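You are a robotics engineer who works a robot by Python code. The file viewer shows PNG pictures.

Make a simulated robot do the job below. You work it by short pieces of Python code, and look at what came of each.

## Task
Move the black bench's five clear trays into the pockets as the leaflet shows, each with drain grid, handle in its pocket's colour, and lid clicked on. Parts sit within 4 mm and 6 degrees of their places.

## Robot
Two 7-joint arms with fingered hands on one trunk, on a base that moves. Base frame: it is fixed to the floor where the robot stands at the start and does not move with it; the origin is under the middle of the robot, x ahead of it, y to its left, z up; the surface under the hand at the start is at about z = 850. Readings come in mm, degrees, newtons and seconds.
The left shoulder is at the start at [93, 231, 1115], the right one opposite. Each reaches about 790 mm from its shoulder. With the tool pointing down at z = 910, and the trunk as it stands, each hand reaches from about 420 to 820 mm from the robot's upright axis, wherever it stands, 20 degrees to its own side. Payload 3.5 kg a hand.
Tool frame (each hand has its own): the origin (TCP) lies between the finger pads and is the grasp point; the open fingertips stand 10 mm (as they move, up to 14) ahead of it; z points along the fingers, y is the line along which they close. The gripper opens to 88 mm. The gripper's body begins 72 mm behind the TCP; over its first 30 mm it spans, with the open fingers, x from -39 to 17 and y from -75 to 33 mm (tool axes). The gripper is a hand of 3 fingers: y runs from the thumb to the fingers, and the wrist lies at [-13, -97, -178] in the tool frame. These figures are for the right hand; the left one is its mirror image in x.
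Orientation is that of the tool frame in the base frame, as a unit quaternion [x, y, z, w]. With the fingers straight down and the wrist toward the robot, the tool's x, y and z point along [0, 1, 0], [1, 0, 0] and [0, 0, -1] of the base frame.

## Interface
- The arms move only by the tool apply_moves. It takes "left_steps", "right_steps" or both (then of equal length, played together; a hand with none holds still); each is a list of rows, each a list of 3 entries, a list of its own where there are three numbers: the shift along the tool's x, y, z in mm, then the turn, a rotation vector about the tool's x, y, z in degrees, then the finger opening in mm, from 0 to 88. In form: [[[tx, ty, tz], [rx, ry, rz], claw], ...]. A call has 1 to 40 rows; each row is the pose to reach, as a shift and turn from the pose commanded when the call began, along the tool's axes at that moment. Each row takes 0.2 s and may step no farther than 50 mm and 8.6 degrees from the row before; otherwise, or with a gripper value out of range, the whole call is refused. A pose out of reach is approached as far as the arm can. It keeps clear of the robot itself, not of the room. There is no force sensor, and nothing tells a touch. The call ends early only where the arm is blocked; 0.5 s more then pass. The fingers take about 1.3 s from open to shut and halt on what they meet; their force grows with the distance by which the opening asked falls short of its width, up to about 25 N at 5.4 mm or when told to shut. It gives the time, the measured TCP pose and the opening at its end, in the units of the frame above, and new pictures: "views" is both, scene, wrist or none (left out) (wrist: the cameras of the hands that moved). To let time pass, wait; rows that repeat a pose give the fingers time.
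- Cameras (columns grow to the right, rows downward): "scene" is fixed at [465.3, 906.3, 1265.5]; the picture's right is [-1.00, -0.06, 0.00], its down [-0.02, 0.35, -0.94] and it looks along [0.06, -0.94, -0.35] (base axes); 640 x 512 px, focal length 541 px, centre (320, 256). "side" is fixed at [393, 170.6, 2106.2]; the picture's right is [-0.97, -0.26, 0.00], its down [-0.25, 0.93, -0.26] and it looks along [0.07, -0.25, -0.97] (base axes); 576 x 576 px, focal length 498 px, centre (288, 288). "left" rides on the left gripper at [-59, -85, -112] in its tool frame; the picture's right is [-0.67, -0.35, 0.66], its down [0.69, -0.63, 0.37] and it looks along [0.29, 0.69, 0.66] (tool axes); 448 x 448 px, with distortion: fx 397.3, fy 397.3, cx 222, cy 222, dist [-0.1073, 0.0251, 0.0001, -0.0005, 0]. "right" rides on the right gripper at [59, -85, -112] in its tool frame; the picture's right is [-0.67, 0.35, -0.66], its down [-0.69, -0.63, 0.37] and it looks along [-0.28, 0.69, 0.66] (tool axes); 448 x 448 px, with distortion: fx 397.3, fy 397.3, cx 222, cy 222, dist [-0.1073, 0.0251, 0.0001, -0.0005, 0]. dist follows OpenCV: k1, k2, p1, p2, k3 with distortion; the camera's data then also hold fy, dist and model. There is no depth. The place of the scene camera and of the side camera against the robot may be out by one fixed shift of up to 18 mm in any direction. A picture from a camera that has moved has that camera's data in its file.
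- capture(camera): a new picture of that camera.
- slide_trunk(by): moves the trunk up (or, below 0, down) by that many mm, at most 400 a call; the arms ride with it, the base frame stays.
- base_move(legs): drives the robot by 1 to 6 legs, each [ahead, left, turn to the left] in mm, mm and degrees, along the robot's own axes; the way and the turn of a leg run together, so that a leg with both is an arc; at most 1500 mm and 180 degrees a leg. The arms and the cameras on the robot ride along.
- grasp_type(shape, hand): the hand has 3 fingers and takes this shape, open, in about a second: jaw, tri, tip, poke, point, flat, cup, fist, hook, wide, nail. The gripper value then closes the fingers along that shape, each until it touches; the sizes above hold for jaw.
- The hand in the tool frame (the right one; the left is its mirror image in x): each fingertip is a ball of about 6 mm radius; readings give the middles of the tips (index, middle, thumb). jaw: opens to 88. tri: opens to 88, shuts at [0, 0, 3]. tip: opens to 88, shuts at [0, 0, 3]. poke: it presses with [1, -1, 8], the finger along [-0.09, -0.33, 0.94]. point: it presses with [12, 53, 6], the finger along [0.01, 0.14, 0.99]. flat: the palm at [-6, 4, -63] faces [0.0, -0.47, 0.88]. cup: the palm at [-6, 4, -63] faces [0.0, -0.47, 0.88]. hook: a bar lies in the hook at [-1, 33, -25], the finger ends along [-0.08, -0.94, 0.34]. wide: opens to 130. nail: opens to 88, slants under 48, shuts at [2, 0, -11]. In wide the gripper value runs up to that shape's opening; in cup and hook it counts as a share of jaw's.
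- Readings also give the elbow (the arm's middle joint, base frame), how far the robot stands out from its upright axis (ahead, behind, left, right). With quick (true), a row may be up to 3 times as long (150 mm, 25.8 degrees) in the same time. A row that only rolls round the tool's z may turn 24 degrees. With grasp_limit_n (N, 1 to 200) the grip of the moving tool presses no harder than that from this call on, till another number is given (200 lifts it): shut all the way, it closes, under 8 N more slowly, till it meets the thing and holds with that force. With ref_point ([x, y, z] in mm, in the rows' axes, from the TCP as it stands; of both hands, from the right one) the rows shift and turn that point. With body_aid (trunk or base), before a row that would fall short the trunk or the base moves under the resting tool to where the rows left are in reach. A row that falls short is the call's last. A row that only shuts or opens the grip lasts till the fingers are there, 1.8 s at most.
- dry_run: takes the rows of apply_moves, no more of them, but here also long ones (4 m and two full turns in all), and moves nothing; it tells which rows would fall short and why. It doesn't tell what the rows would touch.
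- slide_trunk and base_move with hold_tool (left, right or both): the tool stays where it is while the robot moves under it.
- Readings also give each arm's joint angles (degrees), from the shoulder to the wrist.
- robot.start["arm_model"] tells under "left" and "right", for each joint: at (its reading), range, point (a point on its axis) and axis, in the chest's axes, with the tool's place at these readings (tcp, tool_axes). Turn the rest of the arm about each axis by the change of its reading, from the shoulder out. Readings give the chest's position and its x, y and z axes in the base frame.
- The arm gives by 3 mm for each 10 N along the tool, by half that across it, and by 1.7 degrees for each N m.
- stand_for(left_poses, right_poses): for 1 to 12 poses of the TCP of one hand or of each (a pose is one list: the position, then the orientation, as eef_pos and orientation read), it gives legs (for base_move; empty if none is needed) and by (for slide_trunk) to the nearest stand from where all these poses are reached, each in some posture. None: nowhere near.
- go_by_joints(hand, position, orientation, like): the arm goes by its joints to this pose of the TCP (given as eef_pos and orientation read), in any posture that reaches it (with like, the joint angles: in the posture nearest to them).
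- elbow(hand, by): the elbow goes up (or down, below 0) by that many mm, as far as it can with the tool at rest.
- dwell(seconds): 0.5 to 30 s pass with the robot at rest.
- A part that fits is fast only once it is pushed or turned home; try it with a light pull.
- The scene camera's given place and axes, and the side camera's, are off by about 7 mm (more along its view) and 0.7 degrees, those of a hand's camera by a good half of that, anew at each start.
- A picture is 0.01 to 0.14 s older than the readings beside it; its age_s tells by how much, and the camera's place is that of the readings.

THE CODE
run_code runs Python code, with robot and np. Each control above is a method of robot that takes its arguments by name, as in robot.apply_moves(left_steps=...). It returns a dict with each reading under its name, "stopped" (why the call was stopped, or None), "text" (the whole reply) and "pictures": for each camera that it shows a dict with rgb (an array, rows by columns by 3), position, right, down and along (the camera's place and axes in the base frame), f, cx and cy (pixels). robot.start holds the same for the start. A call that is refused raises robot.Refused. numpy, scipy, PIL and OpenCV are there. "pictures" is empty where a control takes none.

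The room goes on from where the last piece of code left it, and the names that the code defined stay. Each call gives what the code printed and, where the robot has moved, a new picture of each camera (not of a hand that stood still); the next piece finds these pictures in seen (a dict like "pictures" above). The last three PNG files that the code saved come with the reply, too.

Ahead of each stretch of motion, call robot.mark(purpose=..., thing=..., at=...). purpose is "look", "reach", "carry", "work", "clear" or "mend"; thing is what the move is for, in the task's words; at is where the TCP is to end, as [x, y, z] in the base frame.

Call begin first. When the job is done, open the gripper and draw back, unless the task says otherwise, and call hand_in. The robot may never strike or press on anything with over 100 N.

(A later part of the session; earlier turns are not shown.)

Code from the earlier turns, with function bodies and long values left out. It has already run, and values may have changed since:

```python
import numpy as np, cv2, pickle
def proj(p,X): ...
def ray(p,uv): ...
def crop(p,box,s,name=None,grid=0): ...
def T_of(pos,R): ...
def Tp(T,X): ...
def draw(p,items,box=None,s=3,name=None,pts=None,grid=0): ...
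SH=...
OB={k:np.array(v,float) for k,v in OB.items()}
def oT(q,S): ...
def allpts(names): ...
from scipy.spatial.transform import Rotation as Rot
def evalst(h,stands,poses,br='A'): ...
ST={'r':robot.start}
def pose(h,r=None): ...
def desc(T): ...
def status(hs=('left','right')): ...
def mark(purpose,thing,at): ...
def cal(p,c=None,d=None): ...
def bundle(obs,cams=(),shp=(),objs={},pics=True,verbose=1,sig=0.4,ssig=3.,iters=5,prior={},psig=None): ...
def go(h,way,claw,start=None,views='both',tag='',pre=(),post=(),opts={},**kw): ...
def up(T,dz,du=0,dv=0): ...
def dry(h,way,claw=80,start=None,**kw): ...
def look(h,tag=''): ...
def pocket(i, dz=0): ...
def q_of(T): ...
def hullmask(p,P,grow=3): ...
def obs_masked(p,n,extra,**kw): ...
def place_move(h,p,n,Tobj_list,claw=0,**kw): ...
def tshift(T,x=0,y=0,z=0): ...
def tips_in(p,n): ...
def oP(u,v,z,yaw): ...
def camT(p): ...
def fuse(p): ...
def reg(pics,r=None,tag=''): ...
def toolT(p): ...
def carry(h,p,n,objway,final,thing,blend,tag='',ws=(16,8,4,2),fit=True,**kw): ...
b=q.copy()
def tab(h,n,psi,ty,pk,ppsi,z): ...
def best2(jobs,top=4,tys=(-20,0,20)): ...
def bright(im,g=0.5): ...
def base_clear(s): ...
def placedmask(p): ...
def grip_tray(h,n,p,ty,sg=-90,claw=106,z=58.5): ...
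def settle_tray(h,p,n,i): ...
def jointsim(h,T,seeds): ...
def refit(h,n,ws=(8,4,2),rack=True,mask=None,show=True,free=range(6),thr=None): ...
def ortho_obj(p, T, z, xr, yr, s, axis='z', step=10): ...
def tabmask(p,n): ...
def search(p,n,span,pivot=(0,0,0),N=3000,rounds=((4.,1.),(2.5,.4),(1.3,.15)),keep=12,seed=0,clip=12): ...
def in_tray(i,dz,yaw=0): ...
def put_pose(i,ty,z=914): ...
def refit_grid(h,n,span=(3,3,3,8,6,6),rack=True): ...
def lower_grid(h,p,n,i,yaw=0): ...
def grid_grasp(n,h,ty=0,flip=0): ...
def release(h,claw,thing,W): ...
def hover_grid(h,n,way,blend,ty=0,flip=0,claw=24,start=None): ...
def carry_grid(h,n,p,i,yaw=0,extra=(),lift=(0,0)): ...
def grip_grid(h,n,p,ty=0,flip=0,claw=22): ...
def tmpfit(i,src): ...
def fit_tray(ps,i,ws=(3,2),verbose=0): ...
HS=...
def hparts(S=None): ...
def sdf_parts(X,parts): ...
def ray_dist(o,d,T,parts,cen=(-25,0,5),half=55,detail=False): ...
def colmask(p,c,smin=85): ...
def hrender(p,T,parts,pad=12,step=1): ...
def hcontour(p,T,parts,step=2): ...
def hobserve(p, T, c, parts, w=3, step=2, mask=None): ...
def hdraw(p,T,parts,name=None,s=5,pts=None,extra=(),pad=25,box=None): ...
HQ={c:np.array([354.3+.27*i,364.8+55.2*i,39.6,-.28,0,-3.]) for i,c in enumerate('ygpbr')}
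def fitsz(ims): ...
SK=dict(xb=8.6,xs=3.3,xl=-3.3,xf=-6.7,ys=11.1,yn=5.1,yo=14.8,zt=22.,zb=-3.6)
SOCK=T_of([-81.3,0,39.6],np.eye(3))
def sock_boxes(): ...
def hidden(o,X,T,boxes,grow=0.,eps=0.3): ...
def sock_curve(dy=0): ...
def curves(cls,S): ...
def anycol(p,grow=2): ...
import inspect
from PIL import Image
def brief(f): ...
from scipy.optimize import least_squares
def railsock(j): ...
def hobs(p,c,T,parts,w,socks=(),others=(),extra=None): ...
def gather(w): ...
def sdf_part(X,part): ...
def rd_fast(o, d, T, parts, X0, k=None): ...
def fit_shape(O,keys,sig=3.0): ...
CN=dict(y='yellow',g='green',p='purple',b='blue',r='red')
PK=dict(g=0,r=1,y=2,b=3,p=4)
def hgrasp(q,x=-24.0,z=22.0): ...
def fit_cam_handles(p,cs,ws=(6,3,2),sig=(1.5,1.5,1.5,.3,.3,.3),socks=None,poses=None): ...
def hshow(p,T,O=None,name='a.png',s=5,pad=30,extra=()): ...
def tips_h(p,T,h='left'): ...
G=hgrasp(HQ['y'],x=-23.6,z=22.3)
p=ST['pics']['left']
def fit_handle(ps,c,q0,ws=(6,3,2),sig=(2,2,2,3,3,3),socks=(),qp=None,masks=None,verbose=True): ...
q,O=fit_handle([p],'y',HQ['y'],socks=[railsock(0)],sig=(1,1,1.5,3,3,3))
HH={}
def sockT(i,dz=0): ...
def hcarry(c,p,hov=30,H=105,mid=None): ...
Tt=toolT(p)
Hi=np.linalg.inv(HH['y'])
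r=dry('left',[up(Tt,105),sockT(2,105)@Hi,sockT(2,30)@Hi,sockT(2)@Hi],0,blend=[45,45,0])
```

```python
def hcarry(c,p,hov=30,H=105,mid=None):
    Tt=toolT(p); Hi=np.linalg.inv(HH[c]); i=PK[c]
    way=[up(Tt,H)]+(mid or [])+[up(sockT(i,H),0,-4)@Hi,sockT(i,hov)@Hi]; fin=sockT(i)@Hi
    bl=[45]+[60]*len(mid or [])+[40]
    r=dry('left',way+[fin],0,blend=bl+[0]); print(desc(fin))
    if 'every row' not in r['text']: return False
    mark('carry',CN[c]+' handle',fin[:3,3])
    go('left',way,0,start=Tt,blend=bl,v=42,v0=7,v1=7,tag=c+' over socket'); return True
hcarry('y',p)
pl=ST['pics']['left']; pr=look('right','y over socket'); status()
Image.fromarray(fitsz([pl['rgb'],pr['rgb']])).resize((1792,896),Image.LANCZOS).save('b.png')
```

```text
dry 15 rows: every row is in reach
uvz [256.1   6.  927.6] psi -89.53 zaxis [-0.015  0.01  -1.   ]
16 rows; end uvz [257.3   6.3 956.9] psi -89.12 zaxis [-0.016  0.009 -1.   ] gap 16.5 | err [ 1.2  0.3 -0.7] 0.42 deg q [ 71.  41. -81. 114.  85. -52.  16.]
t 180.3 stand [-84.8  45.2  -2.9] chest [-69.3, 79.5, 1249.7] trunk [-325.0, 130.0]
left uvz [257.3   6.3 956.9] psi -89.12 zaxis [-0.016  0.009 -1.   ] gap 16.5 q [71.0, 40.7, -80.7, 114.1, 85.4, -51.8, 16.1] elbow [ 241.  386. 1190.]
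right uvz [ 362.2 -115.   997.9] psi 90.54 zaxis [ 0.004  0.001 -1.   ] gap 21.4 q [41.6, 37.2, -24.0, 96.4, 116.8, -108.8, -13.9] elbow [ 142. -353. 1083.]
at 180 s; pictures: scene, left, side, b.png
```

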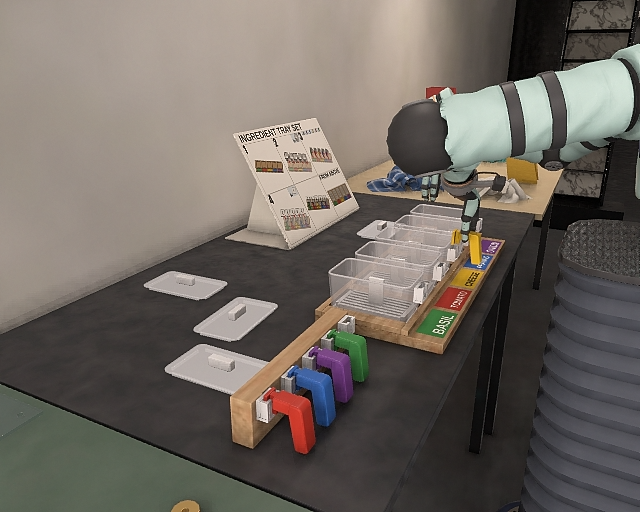

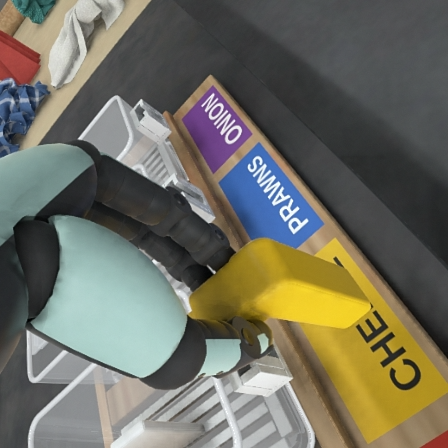

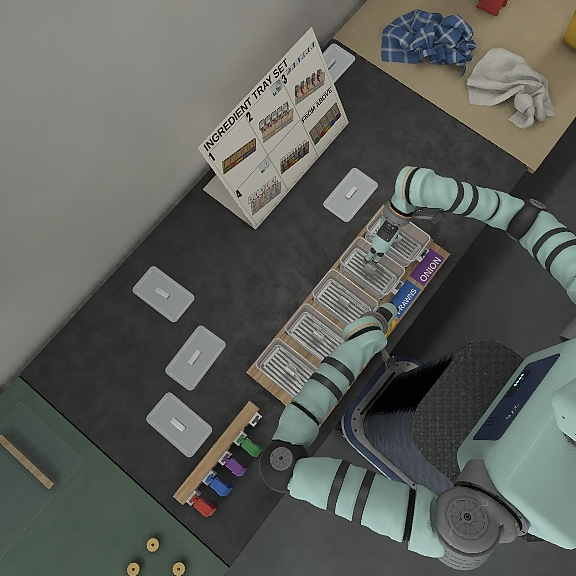

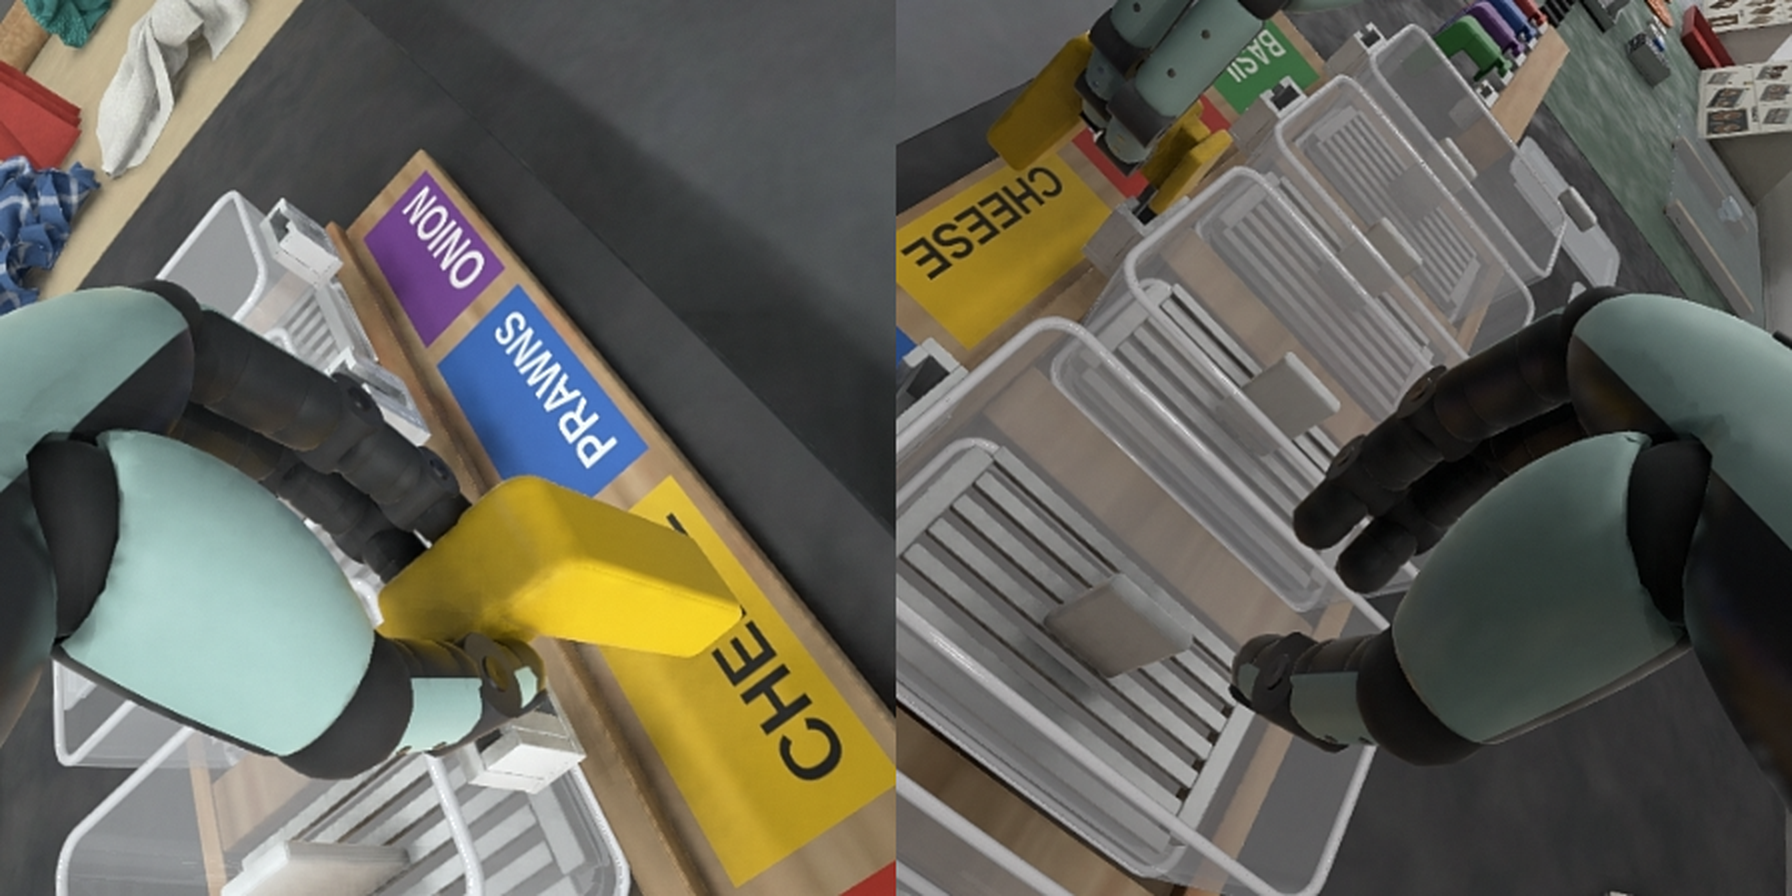

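```python
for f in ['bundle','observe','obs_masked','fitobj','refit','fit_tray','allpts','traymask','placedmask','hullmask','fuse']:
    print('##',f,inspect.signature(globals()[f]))
for f in ['fitobj','obs_masked','fit_tray','bundle','allpts']:
    print('##',f); print(brief(globals()[f])[:2600])
OB['K2']=OB['Tp2'].copy()
Th=toolT(pl)@HH['y']
c1=crop(pr,(80,30,200,150),8); c2=hdraw(pr,Th,hparts(),s=8,box=(80,30,200,150),extra=[(allpts('K2'),(0,255,0))]) if False else hdraw(pr,Th,hparts(),s=8,box=(80,30,200,150))
Image.fromarray(fitsz([np.array(c1),np.array(c2)])).save('a.png')
```

```text
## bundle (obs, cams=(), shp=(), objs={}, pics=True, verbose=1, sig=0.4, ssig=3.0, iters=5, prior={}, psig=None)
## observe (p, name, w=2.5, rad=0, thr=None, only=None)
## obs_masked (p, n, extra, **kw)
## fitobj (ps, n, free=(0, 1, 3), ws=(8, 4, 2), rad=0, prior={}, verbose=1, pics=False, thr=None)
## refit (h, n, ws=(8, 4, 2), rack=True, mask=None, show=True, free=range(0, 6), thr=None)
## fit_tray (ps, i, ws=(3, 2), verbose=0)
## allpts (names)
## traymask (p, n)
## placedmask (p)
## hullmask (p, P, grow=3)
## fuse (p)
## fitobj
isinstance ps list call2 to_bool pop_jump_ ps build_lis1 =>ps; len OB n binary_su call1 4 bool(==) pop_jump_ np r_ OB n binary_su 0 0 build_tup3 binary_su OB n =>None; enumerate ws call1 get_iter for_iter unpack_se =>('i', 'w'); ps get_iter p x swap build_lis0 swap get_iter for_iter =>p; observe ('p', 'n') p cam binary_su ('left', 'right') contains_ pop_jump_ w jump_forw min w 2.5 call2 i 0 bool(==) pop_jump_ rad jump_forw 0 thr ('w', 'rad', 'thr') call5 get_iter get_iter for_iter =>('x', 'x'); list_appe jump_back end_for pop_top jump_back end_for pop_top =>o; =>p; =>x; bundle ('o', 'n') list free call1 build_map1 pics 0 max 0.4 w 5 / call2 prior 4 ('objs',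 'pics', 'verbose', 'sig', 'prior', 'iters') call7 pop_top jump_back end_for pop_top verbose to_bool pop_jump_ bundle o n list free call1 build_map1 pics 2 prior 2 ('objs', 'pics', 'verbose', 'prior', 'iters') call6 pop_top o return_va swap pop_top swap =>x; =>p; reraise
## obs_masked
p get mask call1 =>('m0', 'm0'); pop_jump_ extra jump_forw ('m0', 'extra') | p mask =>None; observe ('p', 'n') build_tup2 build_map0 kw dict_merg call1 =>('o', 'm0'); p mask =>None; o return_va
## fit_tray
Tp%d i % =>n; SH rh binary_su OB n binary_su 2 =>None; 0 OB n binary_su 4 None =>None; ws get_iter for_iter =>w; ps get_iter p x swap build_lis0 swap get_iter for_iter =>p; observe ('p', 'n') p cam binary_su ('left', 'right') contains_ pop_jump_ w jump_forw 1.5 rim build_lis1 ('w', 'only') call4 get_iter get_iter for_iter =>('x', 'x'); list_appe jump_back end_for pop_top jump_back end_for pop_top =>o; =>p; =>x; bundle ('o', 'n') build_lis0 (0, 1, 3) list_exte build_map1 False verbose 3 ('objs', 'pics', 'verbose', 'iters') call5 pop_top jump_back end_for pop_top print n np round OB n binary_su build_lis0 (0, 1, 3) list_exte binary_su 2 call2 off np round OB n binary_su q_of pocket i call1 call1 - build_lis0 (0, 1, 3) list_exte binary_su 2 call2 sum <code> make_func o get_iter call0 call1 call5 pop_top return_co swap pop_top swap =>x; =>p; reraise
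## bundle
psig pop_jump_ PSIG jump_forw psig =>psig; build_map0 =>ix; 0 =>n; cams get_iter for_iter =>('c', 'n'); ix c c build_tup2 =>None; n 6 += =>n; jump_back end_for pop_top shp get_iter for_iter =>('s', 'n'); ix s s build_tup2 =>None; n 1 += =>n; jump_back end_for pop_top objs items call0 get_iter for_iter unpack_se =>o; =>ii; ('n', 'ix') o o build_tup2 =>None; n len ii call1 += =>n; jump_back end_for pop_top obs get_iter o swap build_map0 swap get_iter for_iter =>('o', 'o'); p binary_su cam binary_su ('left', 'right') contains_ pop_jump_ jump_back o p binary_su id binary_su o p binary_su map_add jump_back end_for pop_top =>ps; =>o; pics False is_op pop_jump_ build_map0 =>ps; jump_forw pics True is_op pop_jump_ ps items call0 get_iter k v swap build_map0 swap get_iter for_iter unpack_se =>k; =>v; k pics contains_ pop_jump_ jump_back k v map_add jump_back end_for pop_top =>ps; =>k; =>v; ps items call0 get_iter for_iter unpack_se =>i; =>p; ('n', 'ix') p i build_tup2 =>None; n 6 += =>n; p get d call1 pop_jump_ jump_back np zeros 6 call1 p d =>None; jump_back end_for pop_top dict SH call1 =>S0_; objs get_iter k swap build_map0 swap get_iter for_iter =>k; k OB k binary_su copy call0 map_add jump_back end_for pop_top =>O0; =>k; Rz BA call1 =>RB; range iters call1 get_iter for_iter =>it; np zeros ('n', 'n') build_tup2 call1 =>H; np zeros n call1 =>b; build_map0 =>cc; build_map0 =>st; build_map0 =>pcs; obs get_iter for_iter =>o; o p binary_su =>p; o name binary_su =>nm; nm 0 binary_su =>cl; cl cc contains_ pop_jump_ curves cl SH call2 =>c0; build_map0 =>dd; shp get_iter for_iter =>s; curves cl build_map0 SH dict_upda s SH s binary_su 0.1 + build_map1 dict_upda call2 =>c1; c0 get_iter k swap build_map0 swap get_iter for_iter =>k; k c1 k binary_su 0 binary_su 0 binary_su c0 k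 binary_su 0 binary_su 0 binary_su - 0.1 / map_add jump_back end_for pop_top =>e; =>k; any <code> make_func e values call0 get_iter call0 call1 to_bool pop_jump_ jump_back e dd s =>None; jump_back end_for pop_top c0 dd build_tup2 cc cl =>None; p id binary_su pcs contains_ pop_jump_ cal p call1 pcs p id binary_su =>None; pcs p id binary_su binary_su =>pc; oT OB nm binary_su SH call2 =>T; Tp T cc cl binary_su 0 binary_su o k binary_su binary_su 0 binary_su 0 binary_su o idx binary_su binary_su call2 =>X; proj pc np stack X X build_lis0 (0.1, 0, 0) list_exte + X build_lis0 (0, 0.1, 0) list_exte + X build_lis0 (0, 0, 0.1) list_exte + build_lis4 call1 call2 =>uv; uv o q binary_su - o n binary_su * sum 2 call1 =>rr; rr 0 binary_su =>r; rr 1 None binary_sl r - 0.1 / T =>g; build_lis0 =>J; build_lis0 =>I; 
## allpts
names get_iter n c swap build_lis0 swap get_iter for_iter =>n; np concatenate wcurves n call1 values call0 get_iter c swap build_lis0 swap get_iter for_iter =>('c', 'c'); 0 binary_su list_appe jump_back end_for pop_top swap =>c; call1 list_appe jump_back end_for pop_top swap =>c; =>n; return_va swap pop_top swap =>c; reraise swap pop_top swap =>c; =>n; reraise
at 180 s; pictures: a.png
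```

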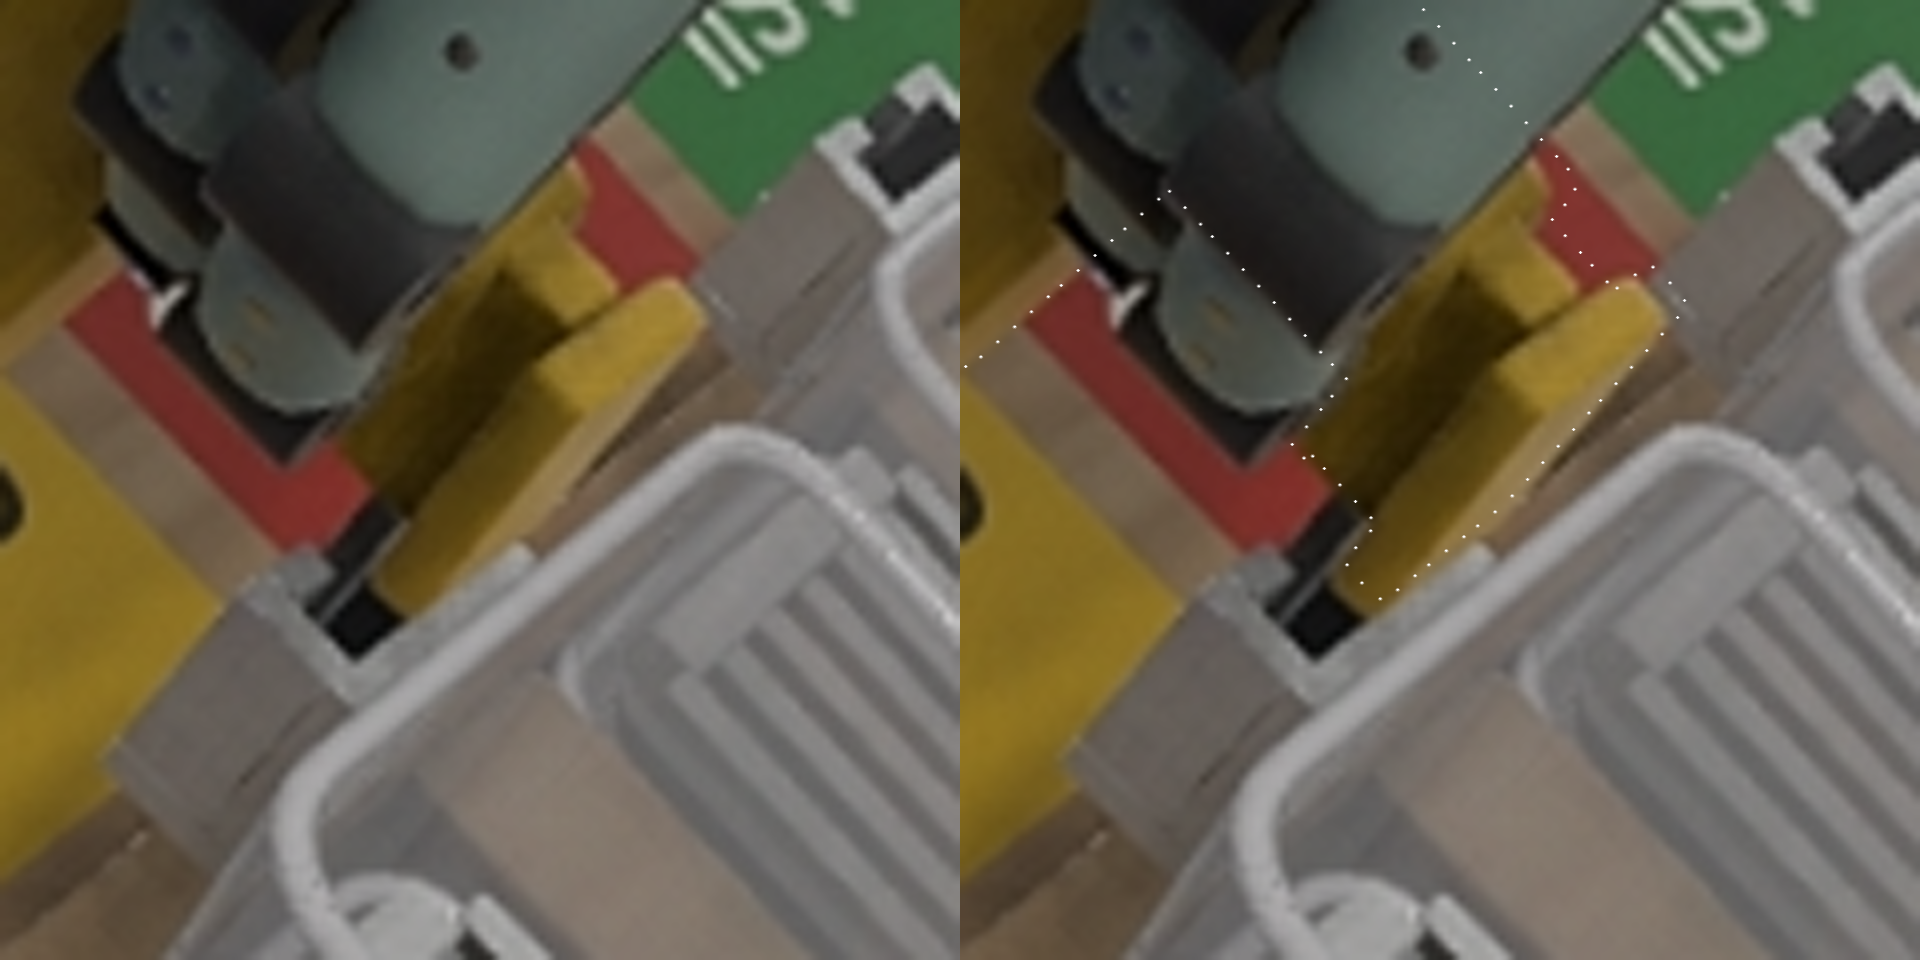

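```python
from scipy.ndimage import binary_dilation
def hmask(p,T,grow=4):
    D,(x0,y0,x1,y1)=hrender(p,T,hparts(),step=2); m=np.zeros(p['rgb'].shape[:2],np.uint8)
    for cs in cv2.findContours((D<0).astype(np.uint8),cv2.RETR_EXTERNAL,cv2.CHAIN_APPROX_NONE)[0]:
        cv2.fillPoly(m,[(cs[:,0]*2+[x0,y0]).astype(np.int32)],1)
    return binary_dilation(m>0,iterations=grow)
def other_hand_mask(p,h='left',grow=4):
    T=pose(h); sx=-1 if h=='left' else 1; g=ST['r'][h+'_finger_gap']
    m=np.zeros(p['rgb'].shape[:2],bool)
    for box in [((-18,14),(g/2-2,g/2+20),(-35,11)),((-9,9),(-g/2-22,-g/2+2),(-35,11)),((-26,22),(-60,55),(-110,-30)),((-45,30),(-130,40),(-220,-72))]:
        P=np.array([[sx*x,y,z] for x in box[0] for y in box[1] for z in box[2]],float)
        m|=hullmask(p,Tp(T,P),grow)
    return m
def fit_cam_trays(p,i,extra,ws=(5,3,2),rack=True,near=1,show=None):
    names=['K%d'%j for j in range(5) if abs(j-i)<=near]
    for j in range(5): OB['K%d'%j]=OB['Tp%d'%j].copy()
    for w in ws:
        o=[]
        for n in names: o+=obs_masked(p,n,extra,w=w,only=None if n=='K%d'%i else ['rim'])
        if rack: o+=obs_masked(p,'R',extra|placedmask(p),w=w)
        bundle(o,pics=True,verbose=0,sig=max(.4,w/5),iters=3)
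    print(p['cam'],'d',np.round(p['d'],2),'n',sum(len(x['q']) for x in o))
    return o
print(list(curves('K',SH).keys()))
Th=toolT(pl)@HH['y']
ol=fit_cam_trays(pl,2,hmask(pl,Th)); orr=fit_cam_trays(pr,2,hmask(pr,Th)|other_hand_mask(pr))
a=draw(pl,[(allpts(['K1','K2','K3','K4']),(0,255,0))],s=2.2,pts=np.concatenate([x['q'] for x in ol])) if False else None
def dots(p,sets,box=None,s=2,r=1.0):
    H,W=p['rgb'].shape[:2]; box=box or (0,0,W,H); x0,y0,x1,y1=[int(v) for v in box]
    x0=max(x0,0);y0=max(y0,0);x1=min(x1,W);y1=min(y1,H)
    im=cv2.resize(p['rgb'][y0:y1,x0:x1],None,fx=s,fy=s,interpolation=cv2.INTER_CUBIC).copy()
    for P,col in sets:
        P=np.asarray(P); 
        if len(P)==0: continue
        uv=proj(cal(p),P) if P.shape[1]==3 else P
        for u in uv:
            if x0-1<u[0]<x1 and y0-1<u[1]<y1: cv2.circle(im,(int((u[0]-x0+.5)*s*16-8),int((u[1]-y0+.5)*s*16-8)),int(r*16),col,-1,cv2.LINE_AA,4)
    return im
Image.fromarray(fitsz([dots(p_,[(allpts(['K2']),(0,255,0)),(np.concatenate([x['q'] for x in o_]),(255,0,255))],r=.8) for p_,o_ in ((pl,ol),(pr,orr))])).save('a.png')
```

```text
['rim', 'bot', 'sock']
left d [-0.17  0.08 -0.04  0.04 -0.05 -0.02] n 62
right d [ 1.17 -0.28 -0.37 -0.13 -0.17 -0.02] n 156
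Traceback (most recent call last):
  File "code113", line 39, in <module>
    Image.fromarray(fitsz([dots(p_,[(allpts(['K2']),(0,255,0)),(np.concatenate([x['q'] for x in o_]),(255,0,255))],r=.8) for p_,o_ in ((pl,ol),(pr,orr))])).save('a.png')
                           ~~~~^^^^^^^^^^^^^^^^^^^^^^^^^^^^^^^^^^^^^^^^^^^^^^^^^^^^^^^^^^^^^^^^^^^^^^^^^^^^^^^^^^^^^^^^^
  File "code113", line 37, in dots
    if x0-1<u[0]<x1 and y0-1<u[1]<y1: cv2.circle(im,(int((u[0]-x0+.5)*s*16-8),int((u[1]-y0+.5)*s*16-8)),int(r*16),col,-1,cv2.LINE_AA,4)
       ^^^^^^^^^^^^
ValueError: The truth value of an array with more than one element is ambiguous. Use a.any() or a.all()
at 180 s; pictures: none, as the robot has not moved
```

```python
def kpts(n): return np.concatenate([np.asarray(a).reshape(-1,3) for a in allpts([n])])
print(np.shape(allpts(['K2'])), kpts('K2').shape)
Image.fromarray(fitsz([dots(p_,[(kpts('K2'),(0,255,0)),(np.concatenate([x['q'] for x in o_]),(255,0,255))],r=.8) for p_,o_ in ((pl,ol),(pr,orr))])).save('a.png')
```

```text
(1, 170, 3) (170, 3)
at 180 s; pictures: a.png
```

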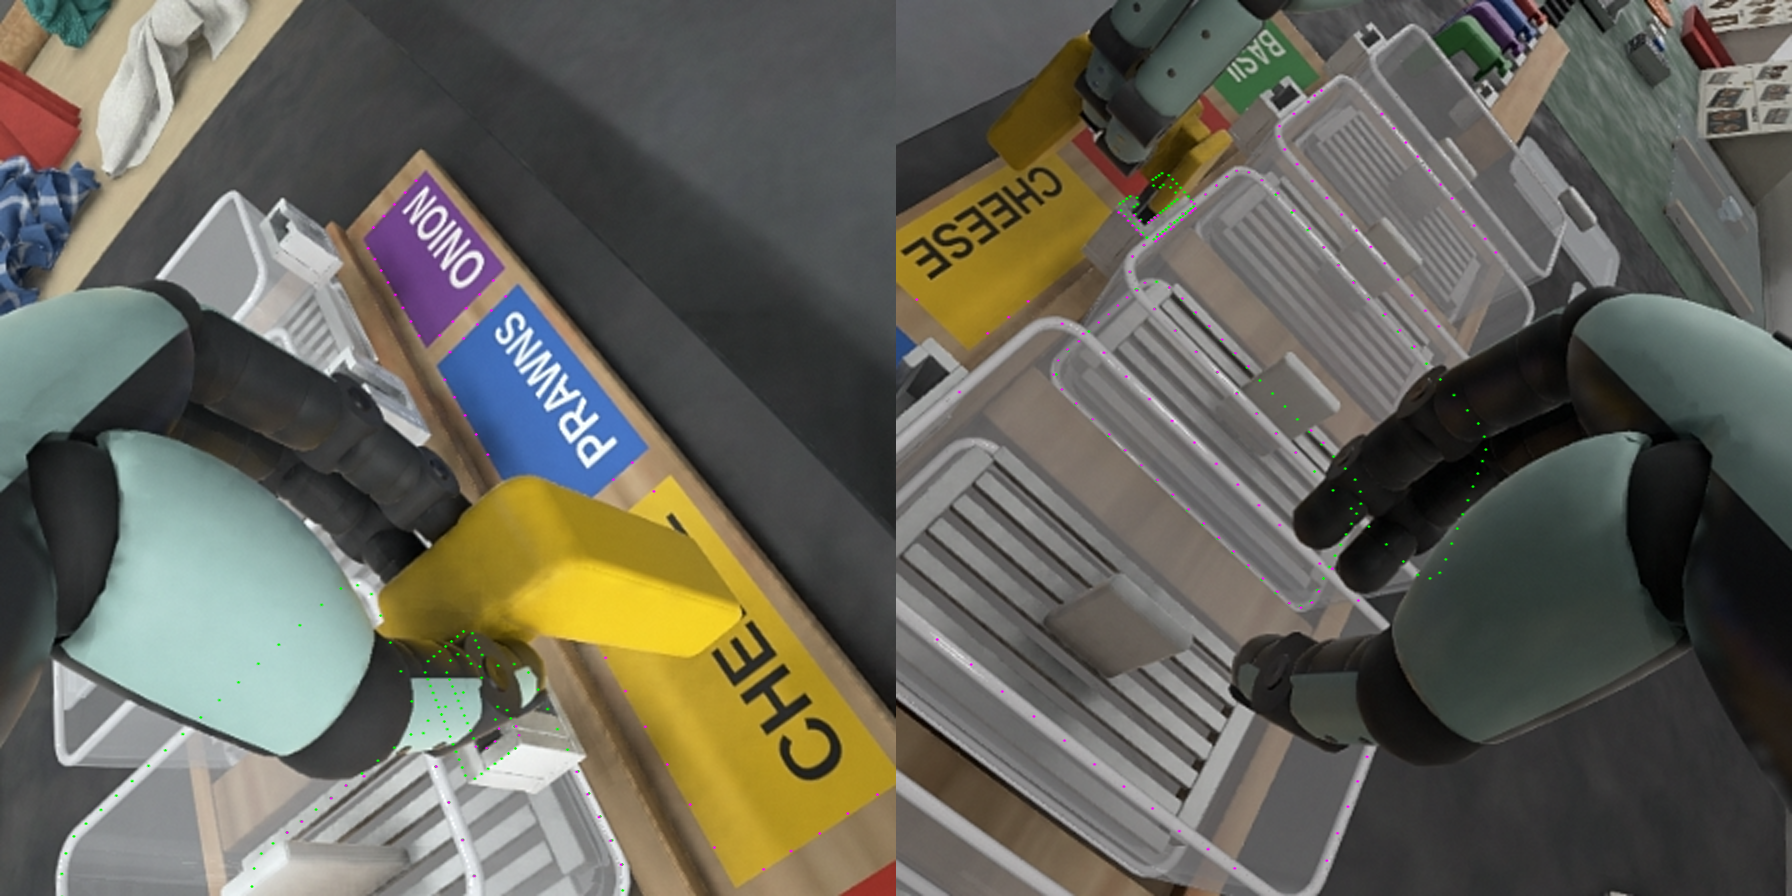

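```python
def boxw(T,x,y,z,st=1.0):
    P=[]
    for a in x:
        for b in y: P+=[[a,b,c] for c in np.arange(z[0],z[1]+.01,st)]
    for a in x:
        for c in z: P+=[[a,b,c] for b in np.arange(y[0],y[1]+.01,st)]
    for b in y:
        for c in z: P+=[[a,b,c] for a in np.arange(x[0],x[1]+.01,st)]
    return Tp(T,np.array(P,float))
def tongue(T): return boxw(T,(-HS['hx'],HS['hx']),(-HS['hy'],HS['hy']),(0,HS['hz']))
def sockpts(i): return Tp(oT(OB['Tp%d'%i],SH),np.concatenate([np.asarray(c[0]) for c in curves('K',SH)['sock']]))
def labelmask(p,i,grow=3):
    T=pocket(i,0); T[2,3]=SH['zb']+SH['rh']
    return hullmask(p,Tp(T,np.array([[-x,y,0] for x in (SH['lx0'],SH['lx1']) for y in (-SH['lw'],SH['lw'])])),grow)
def rel(T,i):
    D=np.linalg.inv(sockT(i))@T; return np.r_[D[:3,3],Rot.from_matrix(D[:3,:3]).as_euler('ZXY',degrees=True)]
Th=toolT(pl)@HH['y']; print('pred rel',np.round(rel(Th,2),2))
qh,O=fit_handle([pl],'y',q_of(Th),ws=(3,2),sig=(.6,.6,.6,1,1,1),masks=[labelmask(pl,2)]); Th1=oT(qh,SH); print('left only',np.round(rel(Th1,2),2))
a=dots(pr,[(sockpts(2),(0,255,0)),(tongue(Th1),(0,255,255))],box=(90,45,180,135),s=10,r=1.3)
b=np.array(hdraw(pl,Th1,hparts(),s=4,pts=O[0]['q'],pad=15))
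Image.fromarray(fitsz([a,b])).save('a.png')
```

```text
pred rel [ 1.56 -0.04 29.71  0.38 -0.17  0.04]
handle [281.22   7.65  86.67  -2.34   2.57   0.46] sd [0.18 0.57 0.44 0.56 0.84 0.54] n [51] med 0.31
left only [ 1.5  -0.33 29.09 -1.83  2.57  0.46]
Traceback (most recent call last):
  File "code115", line 19, in <module>
    a=dots(pr,[(sockpts(2),(0,255,0)),(tongue(Th1),(0,255,255))],box=(90,45,180,135),s=10,r=1.3)
                ~~~~~~~^^^
  File "code115", line 11, in sockpts
    def sockpts(i): return Tp(oT(OB['Tp%d'%i],SH),np.concatenate([np.asarray(c[0]) for c in curves('K',SH)['sock']]))
                                                  ~~~~~~~~~~~~~~^^^^^^^^^^^^^^^^^^^^^^^^^^^^^^^^^^^^^^^^^^^^^^^^^^^^
ValueError: all the input arrays must have same number of dimensions, but the array at index 0 has 2 dimension(s) and the array at index 1 has 0 dimension(s)
at 180 s; pictures: none, as the robot has not moved
```

```python
cs=curves('K',SH)['sock']; print(type(cs),len(cs),[type(c) for c in cs], np.shape(cs[0]))
def sockpts(i):
    k=SK; z=k['zt']
    out=[(k['xb'],-k['yo']),(k['xf'],-k['yo']),(k['xf'],-k['yn']),(k['xl'],-k['yn']),(k['xl'],-k['ys']),(k['xs'],-k['ys']),(k['xs'],k['ys']),(k['xl'],k['ys']),(k['xl'],k['yn']),(k['xf'],k['yn']),(k['xf'],k['yo']),(k['xb'],k['yo'])]
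    P=[]
    for a,b in zip(out[:-1],out[1:]):
        n=int(np.hypot(a[0]-b[0],a[1]-b[1]))+1; P+=[[a[0]+(b[0]-a[0])*t,a[1]+(b[1]-a[1])*t,z] for t in np.linspace(0,1,n+1)]
    for y in (-k['yo'],k['yo']):
        P+=[[k['xf'],y,zz] for zz in np.arange(k['zb'],z)]+[[x,y,k['zb']] for x in np.arange(k['xf'],k['xb'])]
    return Tp(sockT(i),np.array(P))
a=dots(pr,[(sockpts(2),(0,255,0)),(tongue(Th),(0,255,255))],box=(90,45,180,135),s=10,r=1.3)
b=dots(pl,[(hcontour(pl,Th,hparts(),2)[0],(255,0,255)),(sockpts(2),(0,255,0))],box=(170,220,390,420),s=4.5)
Image.fromarray(fitsz([a,b])).save('a.png')
```

```text
<class 'tuple'> 2 [<class 'tuple'>, <class 'str'>] (2, 58, 3)
at 180 s; pictures: a.png
```

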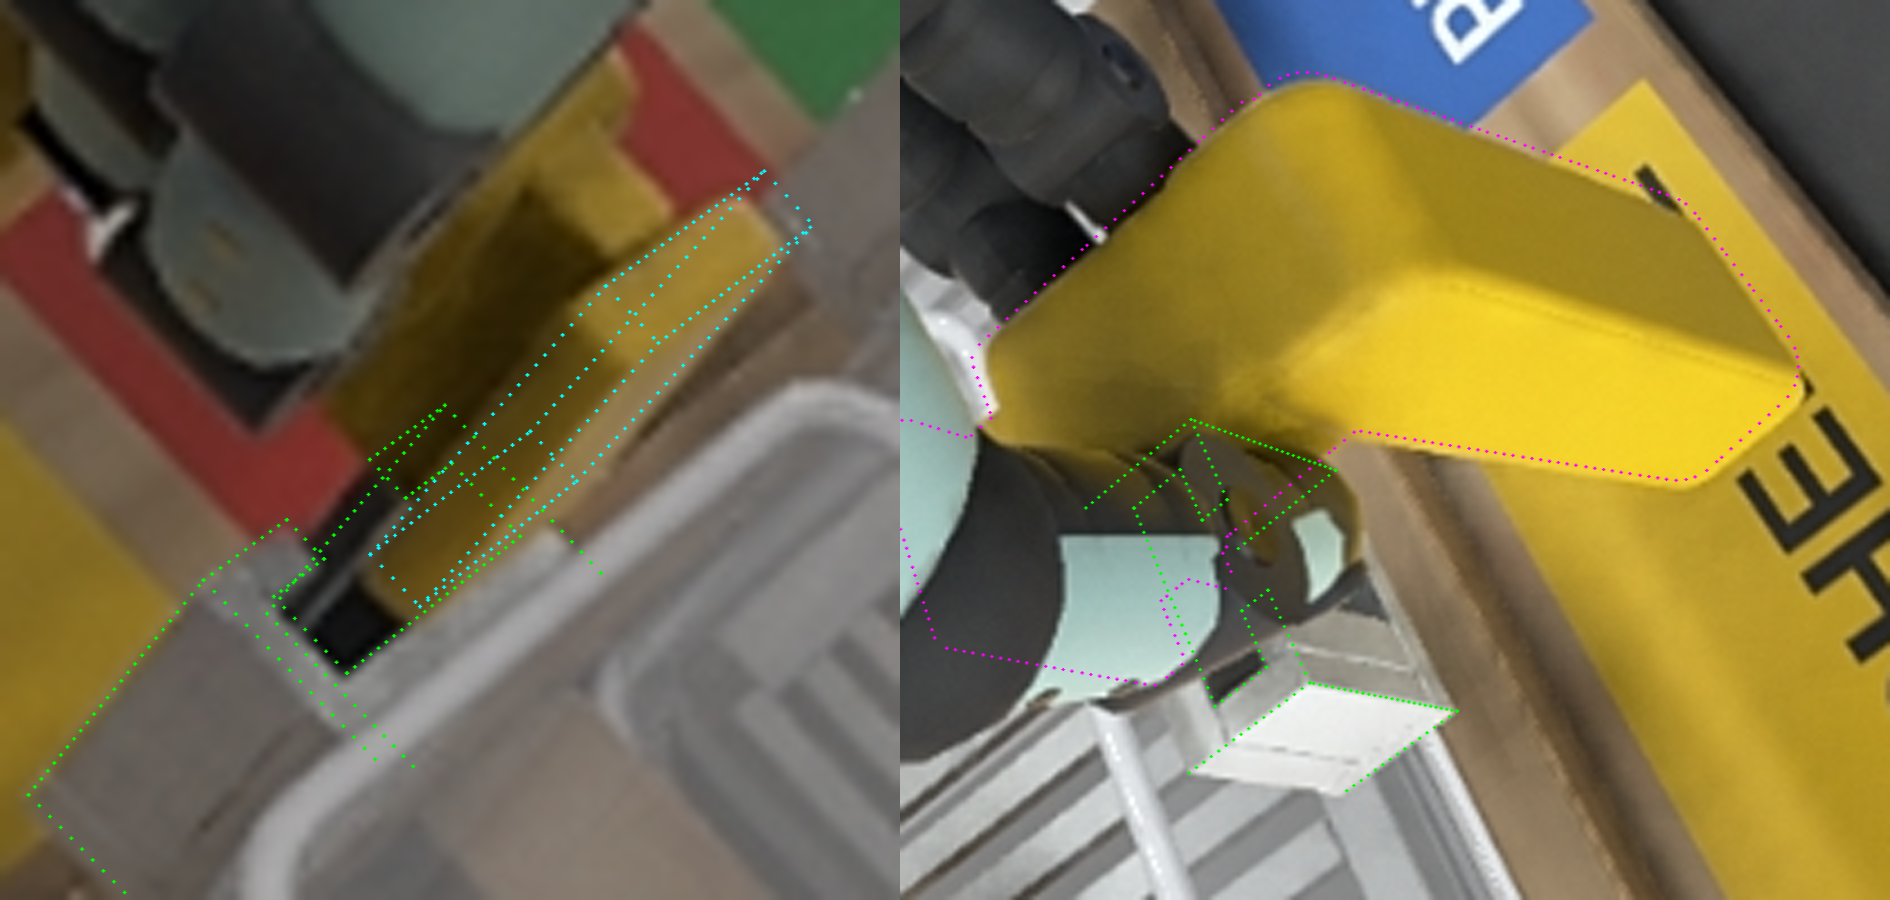

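```python
from scipy.ndimage import map_coordinates, gaussian_filter1d
def hobs2(p,c,T,parts,w,socks=(),extra=None,step=2,gmin=7):
    uv,n,X,k=hcontour(p,T,parts,step); pc=cal(p)
    if len(uv)==0: return dict(p=p,q=uv,X=X,k=k,c=c,d=np.zeros((0,3)),o=pc['position'])
    s=np.arange(-w-4,w+4.01,.25); xy=uv[:,None]+n[:,None]*s[None,:,None]; a=p['rgb'].astype(np.float32)
    pr_=np.stack([map_coordinates(a[...,i],[xy[...,1],xy[...,0]],order=1,mode='nearest') for i in range(3)],-1)
    g=np.linalg.norm(gaussian_filter1d(pr_,2.4,axis=1,order=1),axis=2)*4
    cm=map_coordinates(colmask(p,c).astype(np.float32),[xy[...,1],xy[...,0]],order=1,mode='nearest')
    inside=np.roll(cm,8,axis=1)   # colour 2 px inside of each candidate
    sc=np.where(abs(s)[None]<=w,g*(1-.4*(s/w)**2)[None]*(inside>.5),-1)
    i=np.clip(sc.argmax(1),1,len(s)-2); ar=np.arange(len(uv)); A,Bq,C=g[ar,i-1],g[ar,i],g[ar,i+1]
    off=.5*(A-C)/np.minimum(A-2*Bq+C,-1e-9); ok=(abs(off)<1.5)&(Bq>gmin)&(sc[ar,i]>0)
    q=uv+n*(s[i]+np.clip(off,-1.5,1.5)*.25)[:,None]
    for m in (p.get('mask'),extra):
        if m is not None:
            ii=np.clip(np.round(q).astype(int),0,[m.shape[1]-1,m.shape[0]-1]); ok&=~m[ii[:,1],ii[:,0]]
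    Xw=Tp(T,X)
    for Ts in socks: ok&=~hidden(pc['position'],Xw,Ts,sock_boxes(),grow=0.5)
    return dict(p=p,q=q[ok],X=X[ok],k=k[ok],c=c,d=ray(pc,q[ok]),o=pc['position'])
def finger_mask(p,Tt,h='left',grow=2):
    r=ST['r']; X=np.array(r[h+'_fingertips'],float)
    if abs(X).max()>200: X=Tp(np.linalg.inv(pose(h)),X)
    m=np.zeros(p['rgb'].shape[:2],bool)
    for j,t in enumerate(X):
        sy=np.sign(t[1]); P=[]
        for dz,dy,rr in ((1,0,7.5),(-15,3,9),(-45,10,12),(-80,12,16)):
            P+=[t+[a*rr,sy*dy+b*rr*(0.7 if b*sy<0 else 1.1),dz+(7 if dz>0 and b*sy>0 else 0)] for a in(-1,1) for b in(-1,1)]
        P=Tp(Tt,np.array(P)); ctr=Tp(Tt,t[None])[0]
        if np.linalg.norm(ctr-cal(p)['position'])<np.linalg.norm(Tt[:3,3]-cal(p)['position']): m|=hullmask(p,P,grow)
    return m
def fit_h2(ps,c,q0,masks,ws=(3,2,1.5),sig=(1,1,1,1.5,1.5,1.5),socks=(),keys=(),ssig=0.6,qp=None):
    q=np.array(q0,float); qp=np.array(q0 if qp is None else qp,float); s0=np.array([HS[k] for k in keys]); x=np.r_[q,s0]; S=dict(HS)
    for w in ws:
        S.update(zip(keys,x[6:])); parts=hparts(S)
        O=[hobs2(p,c,oT(x[:6],SH),parts,w if p['cam'] in('left','right') else min(w,2),socks=socks,extra=m,step=2 if p['cam']=='left' else 1) for p,m in zip(ps,masks)]; O=[o for o in O if len(o['q'])]
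        sg=[0.7*max(0.5,np.linalg.norm(o['o']-oT(q,SH)[:3,3])/o['p']['f']) for o in O]
        def f(x):
            S_=dict(HS); S_.update(zip(keys,x[6:])); pa=hparts(S_); T=oT(x[:6],SH)
            return np.concatenate([rd_fast(o['o'],o['d'],T,pa,o['X'])/s_ for o,s_ in zip(O,sg)]+[(x[:6]-qp)/np.array(sig),(x[6:]-s0)/ssig])
        s=least_squares(f,x,loss='cauchy',max_nfev=8,jac=lambda x:np.stack([(f(x+0.02*e)-f(x-0.02*e))/0.04 for e in np.eye(len(x))],1)); x=s.x
    C=np.linalg.inv(s.jac.T@s.jac); S.update(zip(keys,x[6:]))
    print('handle',np.round(x[:6],2),'sd',np.round(np.sqrt(np.diag(C))[:6],2),'n',[len(o['q']) for o in O],'med',round(np.median(abs(s.fun)),2),{k:round(S[k],2) for k in keys})
    return x[:6],O,S
HS.update(hx=2.5,hy=10.3,hz=26.8,ny=4.3)
mr=finger_mask(pr,toolT(pl))
q1,O,S1=fit_h2([pl],'y',q_of(Th),[None]); print('left',np.round(rel(oT(q1,SH),2),2))
q2,O,S2=fit_h2([pl,pr],'y',q1,[None,mr],socks=[sockT(2)],qp=q_of(Th)); print('both',np.round(rel(oT(q2,SH),2),2))
T2=oT(q2,SH)
a=dots(pr,[(hcontour(pr,T2,hparts(),1)[0],(255,255,255)),(sockpts(2),(0,255,0)),(tongue(T2),(0,255,255)),(O[1]['q'],(255,0,255))],box=(35,5,180,135),s=7.5,r=1.2)
b=dots(pl,[(hcontour(pl,T2,hparts(),2)[0],(255,255,255)),(O[0]['q'],(255,0,255)),(sockpts(2),(0,255,0))],box=(170,220,390,420),s=4)
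Image.fromarray(fitsz([a,b])).save('a.png')
```

```text
handle [281.57   7.96  87.55  -0.93   0.11  -0.68] sd [0.15 0.61 0.54 0.61 0.35 0.28] n [120] med 0.36 {}
left [ 1.85 -0.02 29.97 -0.4   0.11 -0.68]
handle [281.6    7.28  86.42  -1.28  -0.47  -1.24] sd [0.06 0.29 0.16 0.41 0.29 0.16] n [116, 92] med 0.34 {}
both [ 1.89 -0.71 28.83 -0.76 -0.47 -1.24]
at 180 s; pictures: a.png
```

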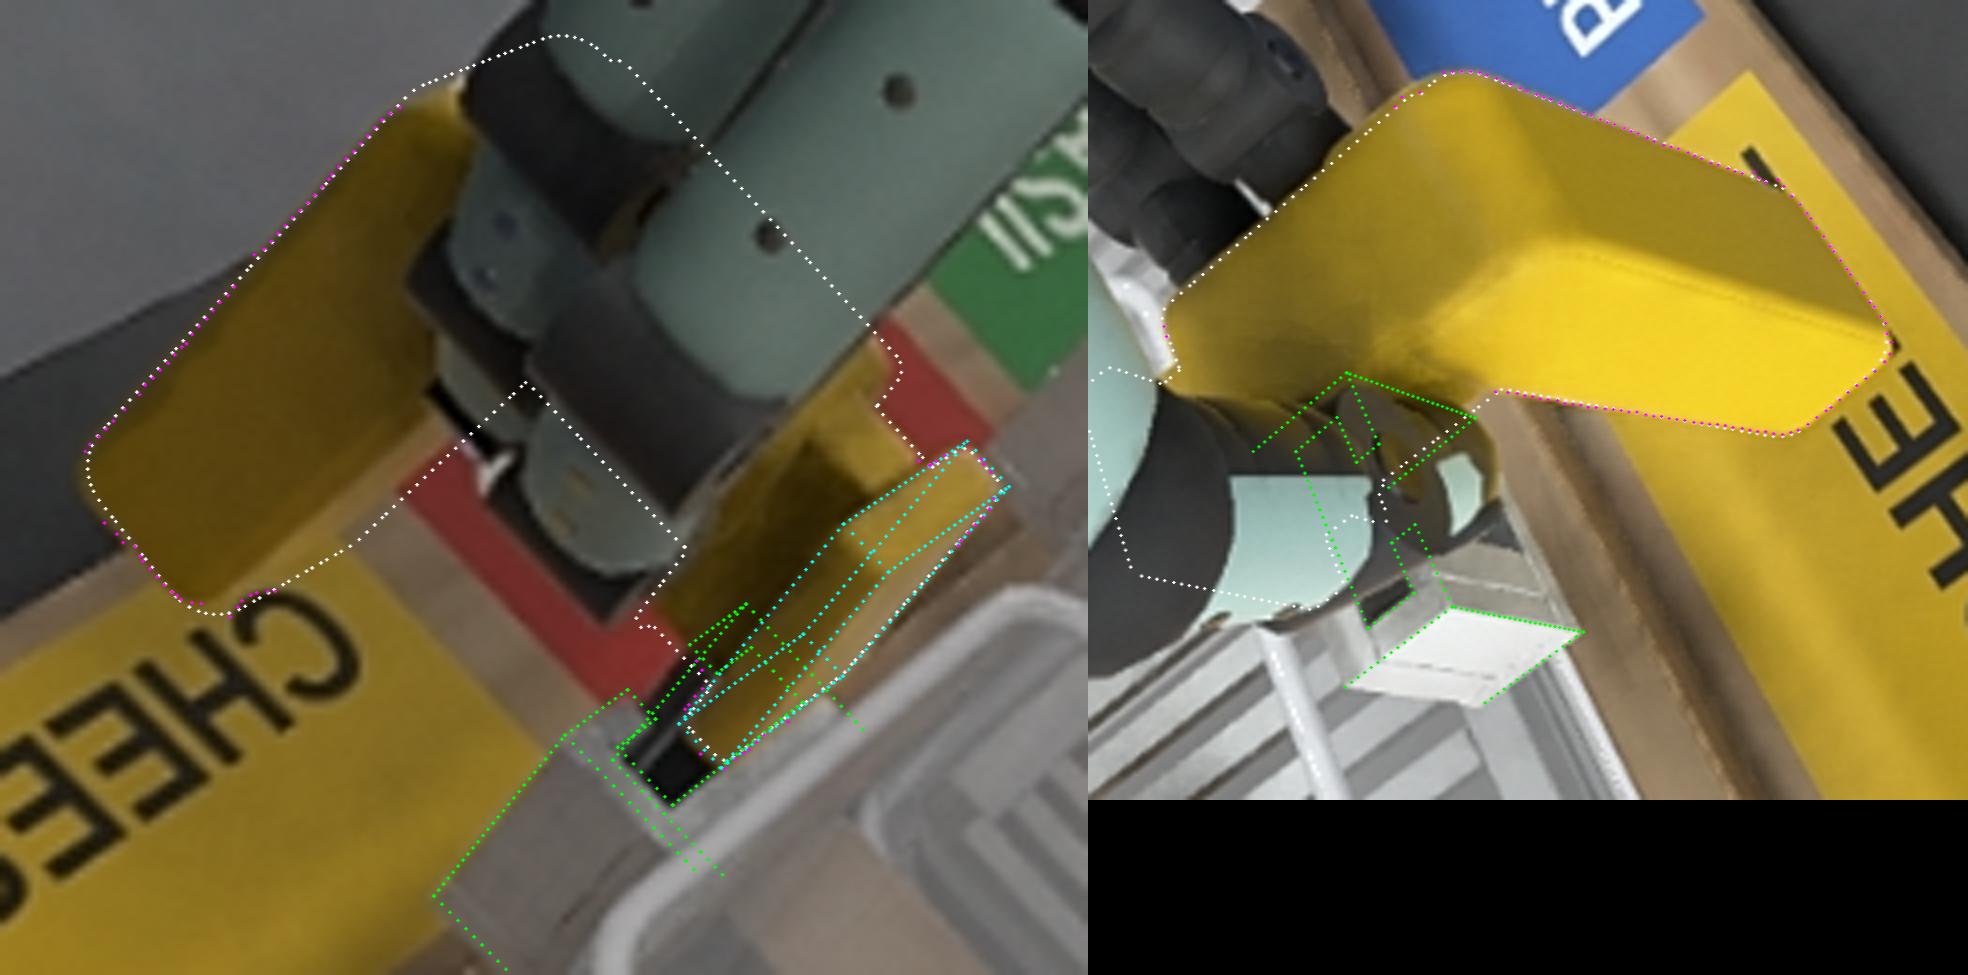

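```python
def relT(i,x,y,z,yaw=0,roll=0,pitch=0): return sockT(i)@T_of([x,y,z],Rot.from_euler('ZXY',[yaw,roll,pitch],degrees=True).as_matrix())
def hmove(c,pl,targets,purpose='carry',v=8,post=(),claw=0,**kw):
    Hi=np.linalg.inv(HH[c]); way=[T@Hi for T in targets]
    mark(purpose,CN[c]+' handle',(sockT(PK[c])@Hi)[:3,3] if purpose=='carry' else way[-1][:3,3])
    go('left',way,claw,start=toolT(pl),v=v,v0=min(v,5),v1=min(v,4),blend=0,post=post,tag=c+' move',**kw)
def hmeasure(c,use_right=True,show=True,ws=(3,2,1.5),sig=(.7,.7,.7,1,1,1),fit_tray_too=False,name='a.png'):
    i=PK[c]; pl=ST['pics']['left']; Th=toolT(pl)@HH[c]; ps=[pl]; ms=[None]
    fit_cam_trays(pl,i,hmask(pl,Th)|placed_h(pl,c)); Th=toolT(pl)@HH[c]; print('pred ',np.round(rel(Th,i),2))
    q,O,_=fit_h2([pl],c,q_of(Th),[None],ws=ws,sig=(.4,.4,.4,.7,.7,.7),socks=[sockT(i)]); print('left ',np.round(rel(oT(q,SH),i),2)); pr=None
    if use_right:
        pr=look('right',c+' measure'); fit_cam_trays(pr,i,hmask(pr,Th)|other_hand_mask(pr)|placed_h(pr,c))
        q,O,_=fit_h2([pl,pr],c,q,[None,finger_mask(pr,toolT(pl))|placed_h(pr,c)],ws=ws,sig=sig,socks=[sockT(i)],qp=q_of(Th)); print('both ',np.round(rel(oT(q,SH),i),2))
    T=oT(q,SH); HH[c]=np.linalg.inv(toolT(pl))@T
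    if show:
        ims=[]
        if pr is not None:
            u=proj(cal(pr),sockT(i,22)[:3,3]); sc=np.linalg.norm(cal(pr)['position']-T[:3,3])/270; h=int(50/sc)
            bx=(u[0]-h,u[1]-h*1.2,u[0]+h,u[1]+h*.8)
            ims.append(dots(pr,[(sockpts(i),(0,255,0)),(tongue(T)[::2],(0,255,255))],box=bx,s=900/(2*h),r=1.2))
        ims.append(dots(pl,[(hcontour(pl,T,hparts(),2)[0],(255,255,255)),(O[0]['q'],(255,0,255)),(sockpts(i),(0,255,0)),(kpts('K%d'%i)[:56],(0,255,0))],box=(150,215,400,440),s=4))
        Image.fromarray(fitsz(ims)).save(name)
    return pl,pr,T
DONEH=[]
def placed_h(p,c):
    m=np.zeros(p['rgb'].shape[:2],bool)
    for k in DONEH:
        if k!=c:
            P=Tp(sockT(PK[k]),np.array([[x,y,z] for x in(-60,-6) for y in(-13,13) for z in(-34,28)],float))
            cz=(P-cal(p)['position'])@np.asarray(cal(p)['along'])
            if cz.min()>20: m|=hullmask(p,P,3)
    return m
qq=q2.copy(); qq[1]+=0.2
HH['y']=np.linalg.inv(toolT(pl))@oT(qq,SH)
hmove('y',pl,[relT(2,-0.15,0,24.7,pitch=-0.4)])
pl,pr,Th=hmeasure('y')
```

```text
1 rows; end uvz [255.2   6.3 954.6] psi -88.66 zaxis [-0.029  0.012 -0.999] gap 16.9 | err [-0.8  0.4  1.1] 0.32 deg q [ 71.  40. -81. 114.  85. -52.  17.]
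left d [-0.1   0.33  0.23 -0.02 -0.03  0.02] n 58
pred  [-0.56 -0.17 25.09 -0.21 -0.24 -0.5 ]
handle [279.08   7.91  82.78  -0.79  -0.12  -0.66] sd [0.1  0.3  0.33 0.36 0.35 0.27] n [112] med 0.26 {}
left  [-0.64 -0.09 25.19 -0.26 -0.12 -0.66]
right d [ 1.14 -0.33 -0.39 -0.13 -0.17 -0.02] n 160
handle [279.04   7.86  82.41  -0.76  -0.48  -0.9 ] sd [0.06 0.22 0.16 0.32 0.31 0.17] n [108, 94] med 0.29 {}
both  [-0.68 -0.14 24.83 -0.24 -0.48 -0.9 ]
at 181 s; pictures: scene, left, side, a.png
```

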